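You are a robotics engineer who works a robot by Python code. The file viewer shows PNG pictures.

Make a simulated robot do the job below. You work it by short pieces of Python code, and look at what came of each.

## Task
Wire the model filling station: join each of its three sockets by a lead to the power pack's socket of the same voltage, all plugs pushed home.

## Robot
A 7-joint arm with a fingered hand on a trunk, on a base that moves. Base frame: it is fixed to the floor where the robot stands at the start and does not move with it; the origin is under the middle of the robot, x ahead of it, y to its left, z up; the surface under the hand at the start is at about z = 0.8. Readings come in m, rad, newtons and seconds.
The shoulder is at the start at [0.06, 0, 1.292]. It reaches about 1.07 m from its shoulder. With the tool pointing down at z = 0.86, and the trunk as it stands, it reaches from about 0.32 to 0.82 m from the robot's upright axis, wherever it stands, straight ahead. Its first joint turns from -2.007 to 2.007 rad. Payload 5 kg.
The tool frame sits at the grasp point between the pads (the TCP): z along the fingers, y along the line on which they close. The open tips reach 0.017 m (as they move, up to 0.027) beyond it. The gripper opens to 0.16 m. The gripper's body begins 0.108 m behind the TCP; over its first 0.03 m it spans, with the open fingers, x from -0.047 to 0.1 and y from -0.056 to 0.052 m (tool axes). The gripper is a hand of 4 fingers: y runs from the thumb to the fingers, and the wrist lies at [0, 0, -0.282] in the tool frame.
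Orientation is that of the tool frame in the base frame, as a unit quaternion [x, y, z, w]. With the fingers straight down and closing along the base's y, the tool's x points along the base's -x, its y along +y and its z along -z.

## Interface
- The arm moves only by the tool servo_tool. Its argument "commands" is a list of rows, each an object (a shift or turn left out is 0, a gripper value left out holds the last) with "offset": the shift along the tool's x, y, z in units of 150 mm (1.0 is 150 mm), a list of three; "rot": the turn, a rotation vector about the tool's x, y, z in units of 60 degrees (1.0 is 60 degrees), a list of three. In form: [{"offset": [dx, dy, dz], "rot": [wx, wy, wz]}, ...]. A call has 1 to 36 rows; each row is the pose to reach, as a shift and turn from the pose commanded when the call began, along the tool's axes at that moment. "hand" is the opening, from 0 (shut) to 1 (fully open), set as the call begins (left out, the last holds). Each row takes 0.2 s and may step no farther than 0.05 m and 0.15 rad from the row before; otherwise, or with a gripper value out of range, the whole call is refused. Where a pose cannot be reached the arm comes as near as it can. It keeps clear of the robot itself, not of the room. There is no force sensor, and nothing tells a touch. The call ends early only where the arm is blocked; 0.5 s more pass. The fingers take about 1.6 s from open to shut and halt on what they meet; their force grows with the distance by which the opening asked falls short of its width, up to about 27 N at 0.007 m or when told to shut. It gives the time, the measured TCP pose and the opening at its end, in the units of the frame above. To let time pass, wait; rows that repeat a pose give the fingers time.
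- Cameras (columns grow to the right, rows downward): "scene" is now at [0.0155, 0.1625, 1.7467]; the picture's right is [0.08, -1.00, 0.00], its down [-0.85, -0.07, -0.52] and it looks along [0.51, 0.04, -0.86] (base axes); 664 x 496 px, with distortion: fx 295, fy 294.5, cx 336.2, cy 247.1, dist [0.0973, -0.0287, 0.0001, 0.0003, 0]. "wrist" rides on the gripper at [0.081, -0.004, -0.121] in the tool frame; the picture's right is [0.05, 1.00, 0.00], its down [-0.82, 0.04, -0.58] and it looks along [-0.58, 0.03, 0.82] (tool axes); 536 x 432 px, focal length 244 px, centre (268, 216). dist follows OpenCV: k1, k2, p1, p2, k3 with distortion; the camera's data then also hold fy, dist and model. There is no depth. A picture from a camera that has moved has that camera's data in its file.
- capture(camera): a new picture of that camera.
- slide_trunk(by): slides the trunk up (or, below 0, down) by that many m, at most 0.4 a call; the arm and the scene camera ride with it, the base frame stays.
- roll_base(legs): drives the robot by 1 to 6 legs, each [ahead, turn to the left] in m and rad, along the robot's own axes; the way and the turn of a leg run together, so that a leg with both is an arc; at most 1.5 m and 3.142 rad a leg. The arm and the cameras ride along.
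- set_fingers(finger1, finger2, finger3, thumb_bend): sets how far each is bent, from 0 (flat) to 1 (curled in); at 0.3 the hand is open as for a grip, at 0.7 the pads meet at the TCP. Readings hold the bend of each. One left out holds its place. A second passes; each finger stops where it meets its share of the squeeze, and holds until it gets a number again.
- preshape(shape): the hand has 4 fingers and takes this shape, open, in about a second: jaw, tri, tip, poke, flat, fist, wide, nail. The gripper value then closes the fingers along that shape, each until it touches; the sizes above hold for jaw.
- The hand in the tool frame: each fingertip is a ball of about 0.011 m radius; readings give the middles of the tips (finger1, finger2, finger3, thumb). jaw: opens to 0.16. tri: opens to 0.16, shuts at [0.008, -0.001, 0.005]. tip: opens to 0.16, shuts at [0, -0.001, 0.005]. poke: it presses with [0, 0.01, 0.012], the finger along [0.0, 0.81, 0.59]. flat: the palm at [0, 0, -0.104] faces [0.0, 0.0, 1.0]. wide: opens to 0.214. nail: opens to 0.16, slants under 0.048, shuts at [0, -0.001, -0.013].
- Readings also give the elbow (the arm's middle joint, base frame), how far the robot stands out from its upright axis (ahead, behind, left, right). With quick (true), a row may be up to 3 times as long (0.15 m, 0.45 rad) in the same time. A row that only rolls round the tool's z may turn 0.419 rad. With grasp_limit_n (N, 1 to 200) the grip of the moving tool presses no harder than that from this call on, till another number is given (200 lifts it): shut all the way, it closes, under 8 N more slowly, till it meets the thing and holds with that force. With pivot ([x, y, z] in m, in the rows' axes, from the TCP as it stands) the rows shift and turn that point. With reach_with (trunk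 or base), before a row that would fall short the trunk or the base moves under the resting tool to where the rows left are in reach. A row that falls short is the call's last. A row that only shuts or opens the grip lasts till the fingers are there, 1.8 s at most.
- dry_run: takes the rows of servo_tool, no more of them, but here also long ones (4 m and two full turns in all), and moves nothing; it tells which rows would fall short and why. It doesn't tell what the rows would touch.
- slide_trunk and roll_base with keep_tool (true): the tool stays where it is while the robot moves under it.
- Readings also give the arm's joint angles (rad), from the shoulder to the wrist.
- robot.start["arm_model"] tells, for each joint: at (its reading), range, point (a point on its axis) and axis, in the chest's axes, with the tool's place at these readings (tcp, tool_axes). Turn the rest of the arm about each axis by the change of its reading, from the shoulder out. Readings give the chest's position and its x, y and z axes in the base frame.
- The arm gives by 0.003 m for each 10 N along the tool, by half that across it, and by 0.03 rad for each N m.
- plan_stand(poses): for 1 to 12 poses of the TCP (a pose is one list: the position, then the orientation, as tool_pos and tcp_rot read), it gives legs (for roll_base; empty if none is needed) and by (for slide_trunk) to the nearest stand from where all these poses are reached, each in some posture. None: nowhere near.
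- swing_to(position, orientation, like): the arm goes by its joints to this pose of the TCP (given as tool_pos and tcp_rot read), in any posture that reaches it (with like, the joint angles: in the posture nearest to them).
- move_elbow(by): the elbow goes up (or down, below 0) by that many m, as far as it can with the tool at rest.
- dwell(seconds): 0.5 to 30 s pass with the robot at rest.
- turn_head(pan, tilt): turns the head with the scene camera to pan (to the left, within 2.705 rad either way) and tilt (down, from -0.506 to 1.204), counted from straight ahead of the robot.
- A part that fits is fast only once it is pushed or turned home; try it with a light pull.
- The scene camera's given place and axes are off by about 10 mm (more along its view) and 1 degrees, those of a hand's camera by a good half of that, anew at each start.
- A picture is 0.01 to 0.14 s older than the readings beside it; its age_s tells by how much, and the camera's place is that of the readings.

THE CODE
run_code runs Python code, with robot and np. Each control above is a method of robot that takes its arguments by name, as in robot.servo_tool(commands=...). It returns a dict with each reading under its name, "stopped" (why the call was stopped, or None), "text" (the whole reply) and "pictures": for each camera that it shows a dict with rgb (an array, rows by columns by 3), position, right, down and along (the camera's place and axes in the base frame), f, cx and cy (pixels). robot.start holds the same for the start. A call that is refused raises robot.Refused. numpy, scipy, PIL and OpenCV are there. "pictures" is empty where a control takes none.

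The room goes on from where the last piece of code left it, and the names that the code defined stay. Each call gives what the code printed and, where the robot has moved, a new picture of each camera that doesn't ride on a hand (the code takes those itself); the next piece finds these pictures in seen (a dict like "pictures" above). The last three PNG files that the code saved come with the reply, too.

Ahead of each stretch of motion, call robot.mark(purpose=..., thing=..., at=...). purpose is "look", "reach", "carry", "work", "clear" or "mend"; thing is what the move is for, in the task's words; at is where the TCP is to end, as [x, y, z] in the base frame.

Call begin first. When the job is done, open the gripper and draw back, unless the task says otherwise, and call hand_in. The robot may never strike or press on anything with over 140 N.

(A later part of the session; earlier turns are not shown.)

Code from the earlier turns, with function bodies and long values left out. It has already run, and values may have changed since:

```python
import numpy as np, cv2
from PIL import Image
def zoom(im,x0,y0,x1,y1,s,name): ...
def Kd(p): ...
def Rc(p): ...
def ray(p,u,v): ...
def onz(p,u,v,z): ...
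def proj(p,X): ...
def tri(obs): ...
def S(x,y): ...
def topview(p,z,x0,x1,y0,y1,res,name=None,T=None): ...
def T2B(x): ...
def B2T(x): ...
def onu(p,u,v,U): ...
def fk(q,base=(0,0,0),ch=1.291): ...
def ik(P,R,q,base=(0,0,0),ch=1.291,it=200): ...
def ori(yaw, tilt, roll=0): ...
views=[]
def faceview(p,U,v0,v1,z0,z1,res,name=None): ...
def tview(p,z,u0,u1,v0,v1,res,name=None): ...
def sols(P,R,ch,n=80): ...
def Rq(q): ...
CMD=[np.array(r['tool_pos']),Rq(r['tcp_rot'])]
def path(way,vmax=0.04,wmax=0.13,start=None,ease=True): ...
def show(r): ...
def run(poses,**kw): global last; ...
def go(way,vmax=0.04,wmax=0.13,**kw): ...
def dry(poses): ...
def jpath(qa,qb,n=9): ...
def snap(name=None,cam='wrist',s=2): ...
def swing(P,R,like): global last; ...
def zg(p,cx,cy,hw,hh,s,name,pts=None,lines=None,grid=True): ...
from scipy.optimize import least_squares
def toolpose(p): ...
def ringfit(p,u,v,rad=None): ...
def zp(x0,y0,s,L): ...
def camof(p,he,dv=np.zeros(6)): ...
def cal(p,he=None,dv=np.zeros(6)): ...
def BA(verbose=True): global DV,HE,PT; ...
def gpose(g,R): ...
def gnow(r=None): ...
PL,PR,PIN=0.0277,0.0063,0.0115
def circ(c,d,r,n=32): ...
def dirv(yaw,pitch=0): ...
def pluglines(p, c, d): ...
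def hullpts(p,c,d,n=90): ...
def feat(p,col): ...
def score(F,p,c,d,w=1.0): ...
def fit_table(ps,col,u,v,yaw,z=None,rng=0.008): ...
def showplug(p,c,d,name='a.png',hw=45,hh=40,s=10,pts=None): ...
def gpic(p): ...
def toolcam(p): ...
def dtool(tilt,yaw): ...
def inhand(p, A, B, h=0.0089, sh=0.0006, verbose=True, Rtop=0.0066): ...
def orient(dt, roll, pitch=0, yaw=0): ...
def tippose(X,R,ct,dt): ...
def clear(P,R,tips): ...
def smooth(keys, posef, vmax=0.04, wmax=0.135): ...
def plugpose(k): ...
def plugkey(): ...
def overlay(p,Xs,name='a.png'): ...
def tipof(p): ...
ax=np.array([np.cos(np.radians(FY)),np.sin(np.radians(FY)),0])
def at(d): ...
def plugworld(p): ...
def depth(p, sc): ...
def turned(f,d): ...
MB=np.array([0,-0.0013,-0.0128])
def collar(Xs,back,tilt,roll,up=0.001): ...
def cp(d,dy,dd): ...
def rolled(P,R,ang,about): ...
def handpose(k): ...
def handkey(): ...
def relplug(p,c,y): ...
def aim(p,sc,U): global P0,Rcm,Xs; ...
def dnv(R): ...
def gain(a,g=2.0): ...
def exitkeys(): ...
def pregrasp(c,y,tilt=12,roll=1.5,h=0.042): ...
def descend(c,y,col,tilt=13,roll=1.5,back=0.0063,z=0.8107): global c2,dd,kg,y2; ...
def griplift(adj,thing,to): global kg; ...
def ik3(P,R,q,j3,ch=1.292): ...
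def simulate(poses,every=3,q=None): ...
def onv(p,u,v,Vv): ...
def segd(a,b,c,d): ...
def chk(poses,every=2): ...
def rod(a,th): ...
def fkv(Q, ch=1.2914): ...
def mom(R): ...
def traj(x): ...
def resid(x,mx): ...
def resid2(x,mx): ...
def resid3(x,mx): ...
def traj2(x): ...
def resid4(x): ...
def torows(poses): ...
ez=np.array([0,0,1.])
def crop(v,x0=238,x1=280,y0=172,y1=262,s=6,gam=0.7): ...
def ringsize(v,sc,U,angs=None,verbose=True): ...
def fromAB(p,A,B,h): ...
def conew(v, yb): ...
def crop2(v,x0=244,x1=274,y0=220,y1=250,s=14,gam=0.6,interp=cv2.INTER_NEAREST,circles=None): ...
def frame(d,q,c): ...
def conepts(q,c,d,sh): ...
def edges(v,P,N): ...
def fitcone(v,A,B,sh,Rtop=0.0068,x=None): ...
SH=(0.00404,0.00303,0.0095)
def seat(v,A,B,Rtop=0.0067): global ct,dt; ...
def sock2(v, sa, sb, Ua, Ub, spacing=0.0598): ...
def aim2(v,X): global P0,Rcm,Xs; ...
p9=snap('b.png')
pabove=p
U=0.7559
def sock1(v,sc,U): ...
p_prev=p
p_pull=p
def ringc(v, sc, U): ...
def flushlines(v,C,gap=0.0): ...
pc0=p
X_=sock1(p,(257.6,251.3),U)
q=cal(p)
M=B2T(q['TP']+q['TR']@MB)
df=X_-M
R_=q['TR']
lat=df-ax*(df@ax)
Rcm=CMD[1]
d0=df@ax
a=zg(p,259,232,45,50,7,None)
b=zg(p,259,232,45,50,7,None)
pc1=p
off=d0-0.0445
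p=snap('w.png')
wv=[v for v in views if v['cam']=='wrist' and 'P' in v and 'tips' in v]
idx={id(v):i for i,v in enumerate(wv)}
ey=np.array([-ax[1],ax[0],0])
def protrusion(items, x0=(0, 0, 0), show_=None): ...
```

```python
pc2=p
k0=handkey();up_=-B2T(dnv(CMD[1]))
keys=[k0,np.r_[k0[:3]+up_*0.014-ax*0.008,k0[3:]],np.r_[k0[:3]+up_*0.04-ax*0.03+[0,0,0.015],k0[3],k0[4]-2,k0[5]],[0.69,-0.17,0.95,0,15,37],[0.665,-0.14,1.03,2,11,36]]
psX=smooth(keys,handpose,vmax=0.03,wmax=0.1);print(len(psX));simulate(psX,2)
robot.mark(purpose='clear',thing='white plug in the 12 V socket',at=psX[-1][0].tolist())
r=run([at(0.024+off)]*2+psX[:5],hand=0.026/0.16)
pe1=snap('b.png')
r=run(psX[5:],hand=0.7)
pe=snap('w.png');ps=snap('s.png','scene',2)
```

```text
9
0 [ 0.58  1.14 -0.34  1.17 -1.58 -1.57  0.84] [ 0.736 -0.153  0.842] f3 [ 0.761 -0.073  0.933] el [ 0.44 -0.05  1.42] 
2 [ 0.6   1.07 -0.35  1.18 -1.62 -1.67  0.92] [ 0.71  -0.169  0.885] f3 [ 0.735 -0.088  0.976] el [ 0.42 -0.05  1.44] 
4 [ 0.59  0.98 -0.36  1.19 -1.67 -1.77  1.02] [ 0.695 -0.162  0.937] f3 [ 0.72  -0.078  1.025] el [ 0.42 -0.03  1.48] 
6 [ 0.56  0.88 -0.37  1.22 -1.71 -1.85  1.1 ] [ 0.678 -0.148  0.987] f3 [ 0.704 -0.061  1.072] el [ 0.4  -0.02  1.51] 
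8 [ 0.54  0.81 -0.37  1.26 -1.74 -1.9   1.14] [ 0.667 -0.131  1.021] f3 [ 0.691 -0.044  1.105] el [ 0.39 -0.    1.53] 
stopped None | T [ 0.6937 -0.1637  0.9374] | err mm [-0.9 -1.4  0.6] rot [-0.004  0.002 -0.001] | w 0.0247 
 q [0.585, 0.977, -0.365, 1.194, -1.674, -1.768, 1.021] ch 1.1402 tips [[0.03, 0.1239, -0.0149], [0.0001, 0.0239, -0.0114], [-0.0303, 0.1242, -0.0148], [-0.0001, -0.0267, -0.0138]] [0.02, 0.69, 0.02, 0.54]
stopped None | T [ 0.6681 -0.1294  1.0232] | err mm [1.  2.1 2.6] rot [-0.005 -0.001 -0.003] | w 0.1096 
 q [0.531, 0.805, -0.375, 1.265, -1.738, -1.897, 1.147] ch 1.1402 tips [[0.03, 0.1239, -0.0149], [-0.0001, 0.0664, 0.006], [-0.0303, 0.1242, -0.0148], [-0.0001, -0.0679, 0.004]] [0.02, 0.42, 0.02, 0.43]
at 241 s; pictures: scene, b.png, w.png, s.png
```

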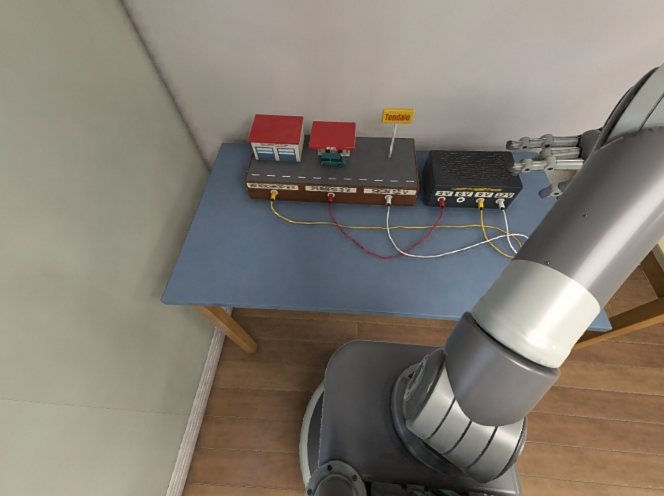

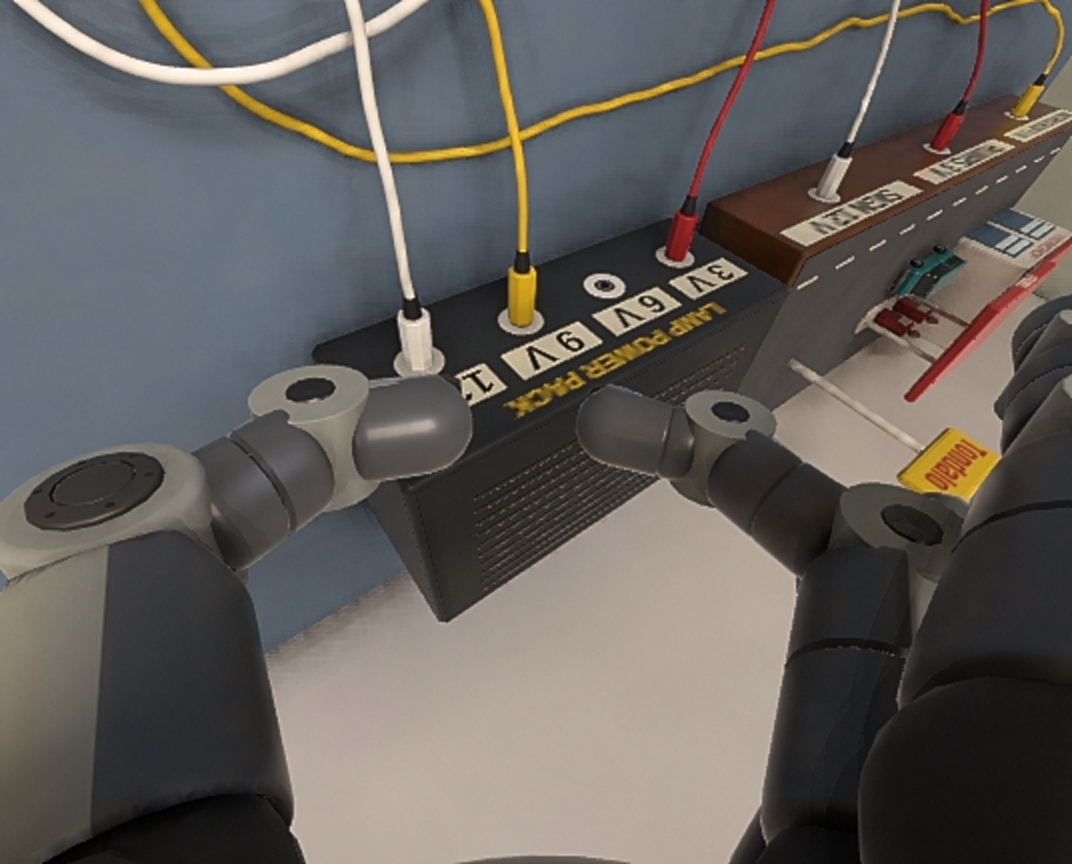

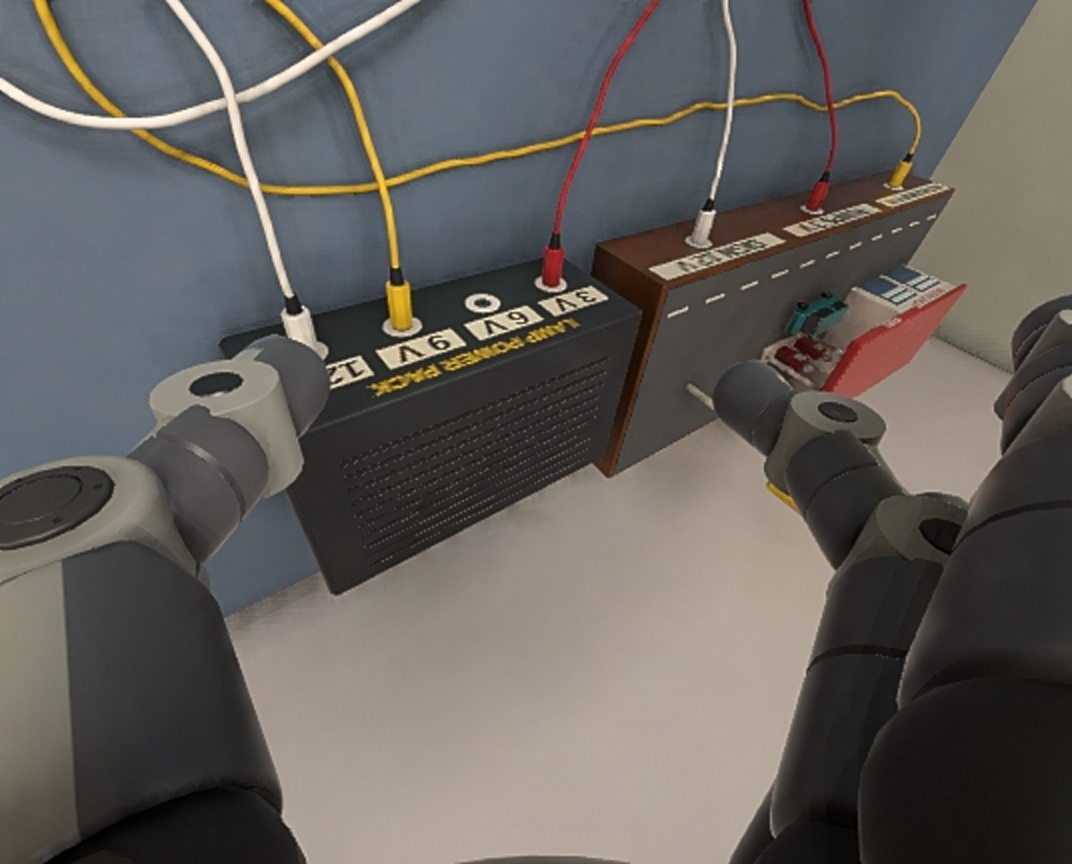

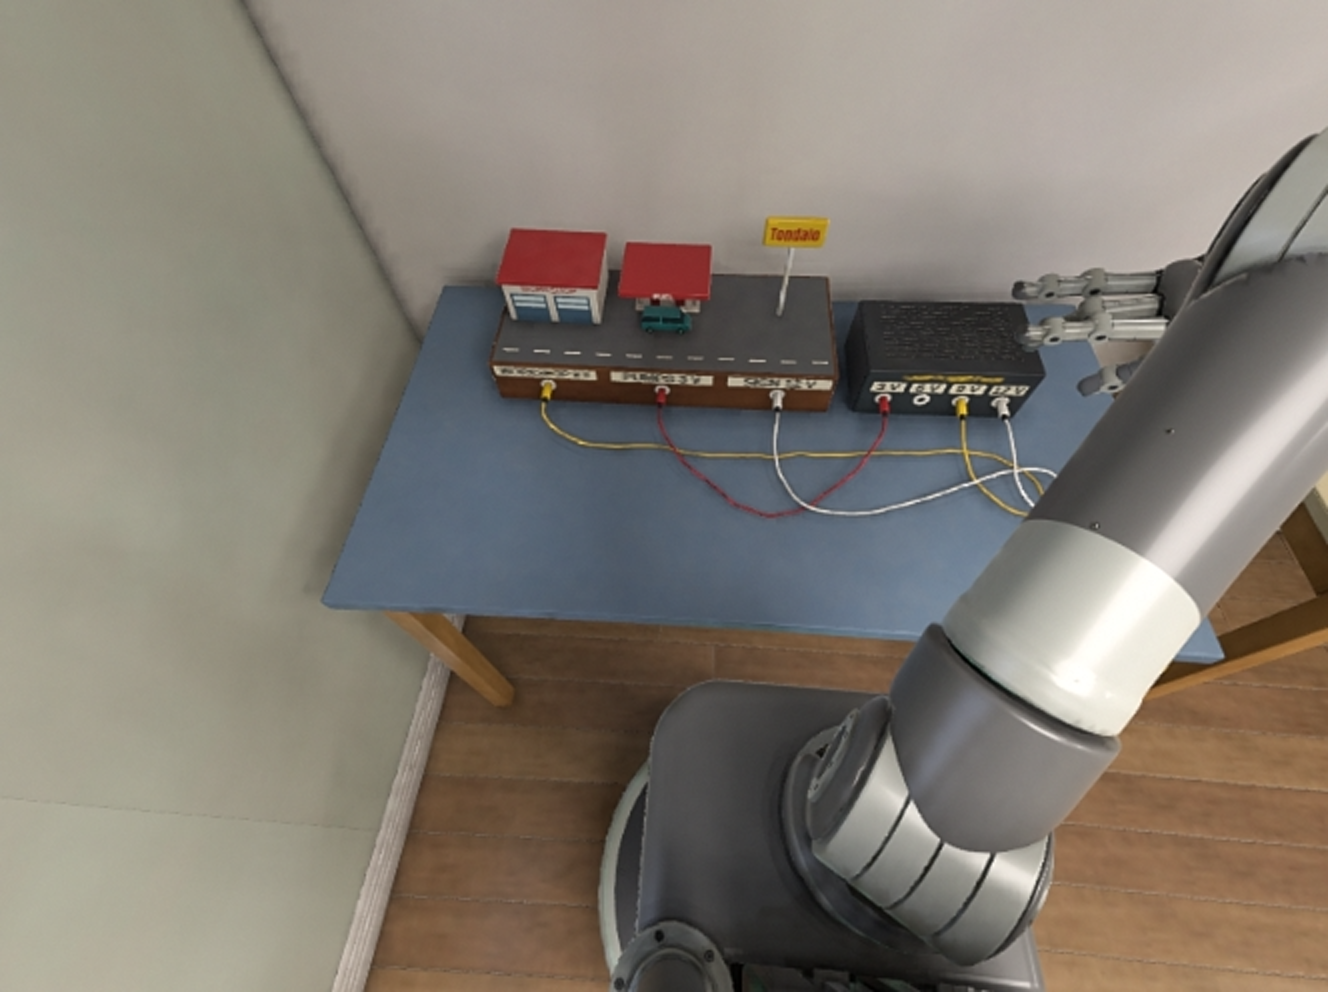

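```python
ims=[]
for sc,U_,hh in (((209.5,180.5),0.7559,26),((260.3,160.5),0.7565,26),((337.5,128.5),0.7578,22),((412,97),0.7593,20),((468,73.5),0.760,16),((509.5,57.5),0.763,14)):
    try:
        C,R_=ringc(pe1,sc,U_)
        if not 11<R_<13.2: raise ValueError
    except Exception: C=onu(cal(pe1),sc[0],sc[1],U_);R_=0
    m=proj(cal(pe1),T2B(C-ax*0.016))[0];print(C.round(4),round(R_,2))
    im=zg(pe1,m[0],m[1],int(hh*0.65),hh,int(round(300/hh)),None,lines=flushlines(pe1,C),grid=False);ims.append(cv2.resize(im,(390,600)))
Image.fromarray(np.vstack([np.hstack(ims[:3]),np.hstack(ims[3:])])).save('c.png')
protrusion([(pe1,(209.5,180.5),0.7559),(pc0,(257.5,250.2),0.7559)],(0.5,0,-1))
s0=robot.start['pictures']['scene']
a=np.array(tview(s0,0.883,0.72,1.02,-0.25,0.72,0.0007,None));b=np.array(tview(cal(ps),0.883,0.72,1.02,-0.25,0.72,0.0007,None))
Image.fromarray(np.vstack([a,b])).save('d.png')
```

```text
[ 0.7559 -0.1542  0.842 ] 12.08
[ 0.7565 -0.0944  0.8419] 12.22
[0.7578 0.0261 0.8414] 12.24
[0.7593 0.198  0.8404] 12.22
[0.76   0.3883 0.8404] 11.56
[0.763  0.5901 0.8411] 0
gap -3.82 left 2.08 up -3.32 rms 0.16 sd [0.2  0.08 0.11]
at 241 s; pictures: c.png, d.png
```

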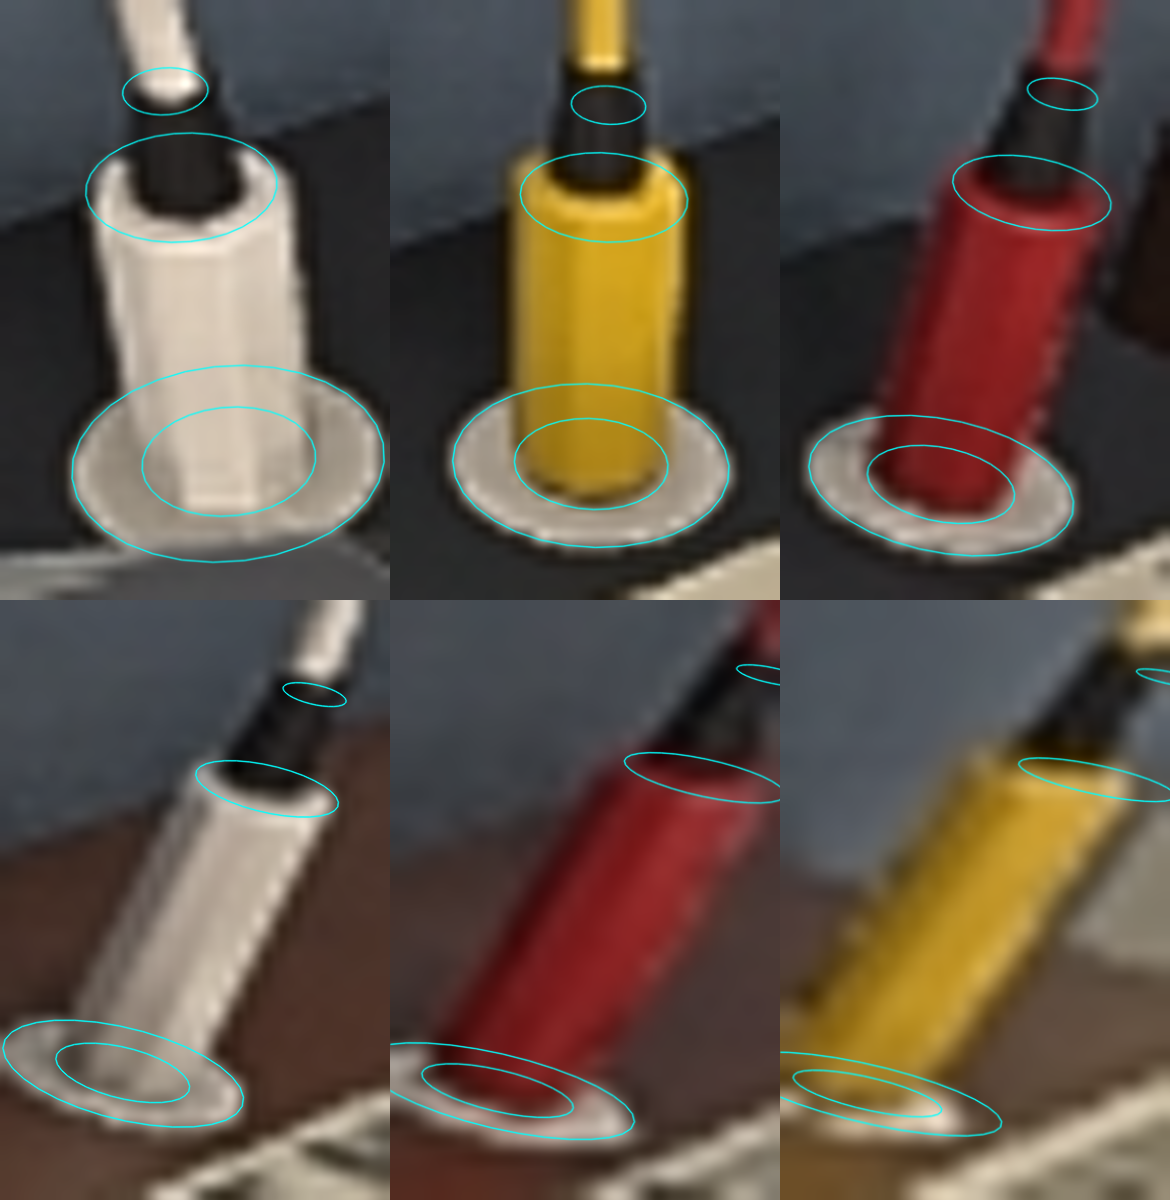

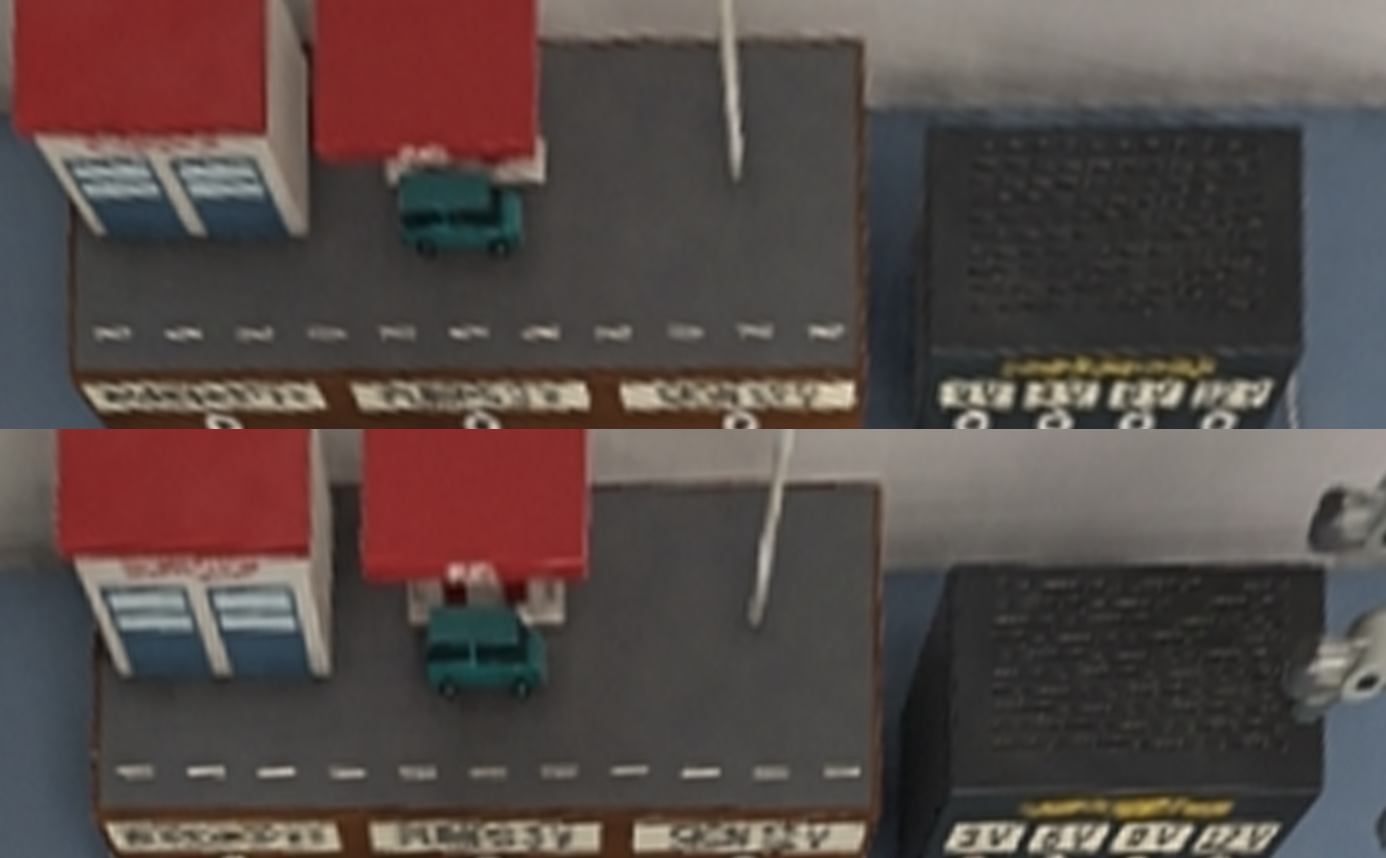

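```python
for name,its in (('yellow 9 V',[(pabove,(204,137.5),0.7565),(pe1,(260.3,160.5),0.7565),(pe,(201,163),0.7565),(p_prev,(322,186),0.7565),(pc2,(332,187),0.7565)]),
                 ('red 3 V',[(pabove,(278.3,111.6),0.7578),(pe1,(337.5,128.5),0.7578),(pe,(275.5,142),0.7578),(p_prev,(398.5,135.5),0.7578),(pc2,(430,123.5),0.7578)])):
    print(name);protrusion(its,(0.3,0,-1))
    print(' top views only',end=' ');protrusion([its[0],its[2],its[3]],(0.3,0,-1))
Image.fromarray(np.hstack([crop2(v,x0=int(x)-22,x1=int(x)+22,y0=int(y)-22,y1=int(y)+16,s=12,gam=0.8,interp=cv2.INTER_CUBIC) for v,(x,y) in ((pabove,(204,137)),(pe1,(260,160)),(pc2,(332,187)))])).save('c.png')
```

```text
yellow 9 V
gap 0.66 left 0.86 up -1.93 rms 0.26 sd [0.12 0.12 0.09]
 top views only gap 0.64 left 0.61 up -1.85 rms 0.27 sd [0.14 0.17 0.14]
red 3 V
gap 0.57 left -0.35 up -0.39 rms 0.31 sd [0.13 0.23 0.11]
 top views only gap 0.51 left -0.34 up -0.57 rms 0.35 sd [0.14 0.3  0.16]
at 241 s; pictures: c.png
```

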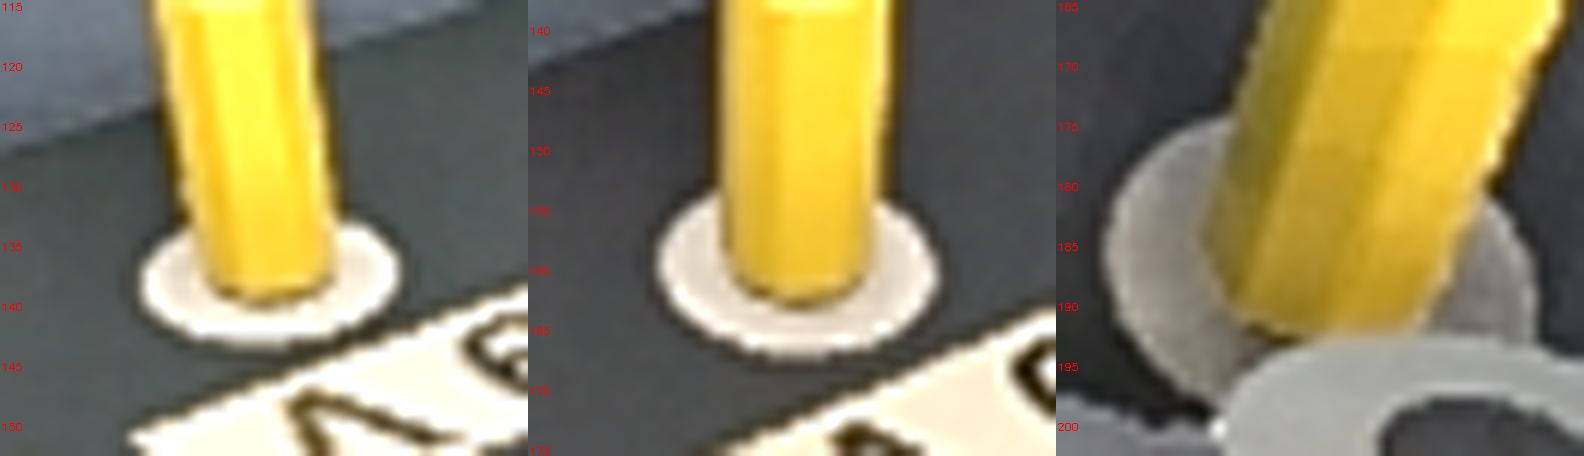

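Request:
hand_in()

```text
Handed in.
```

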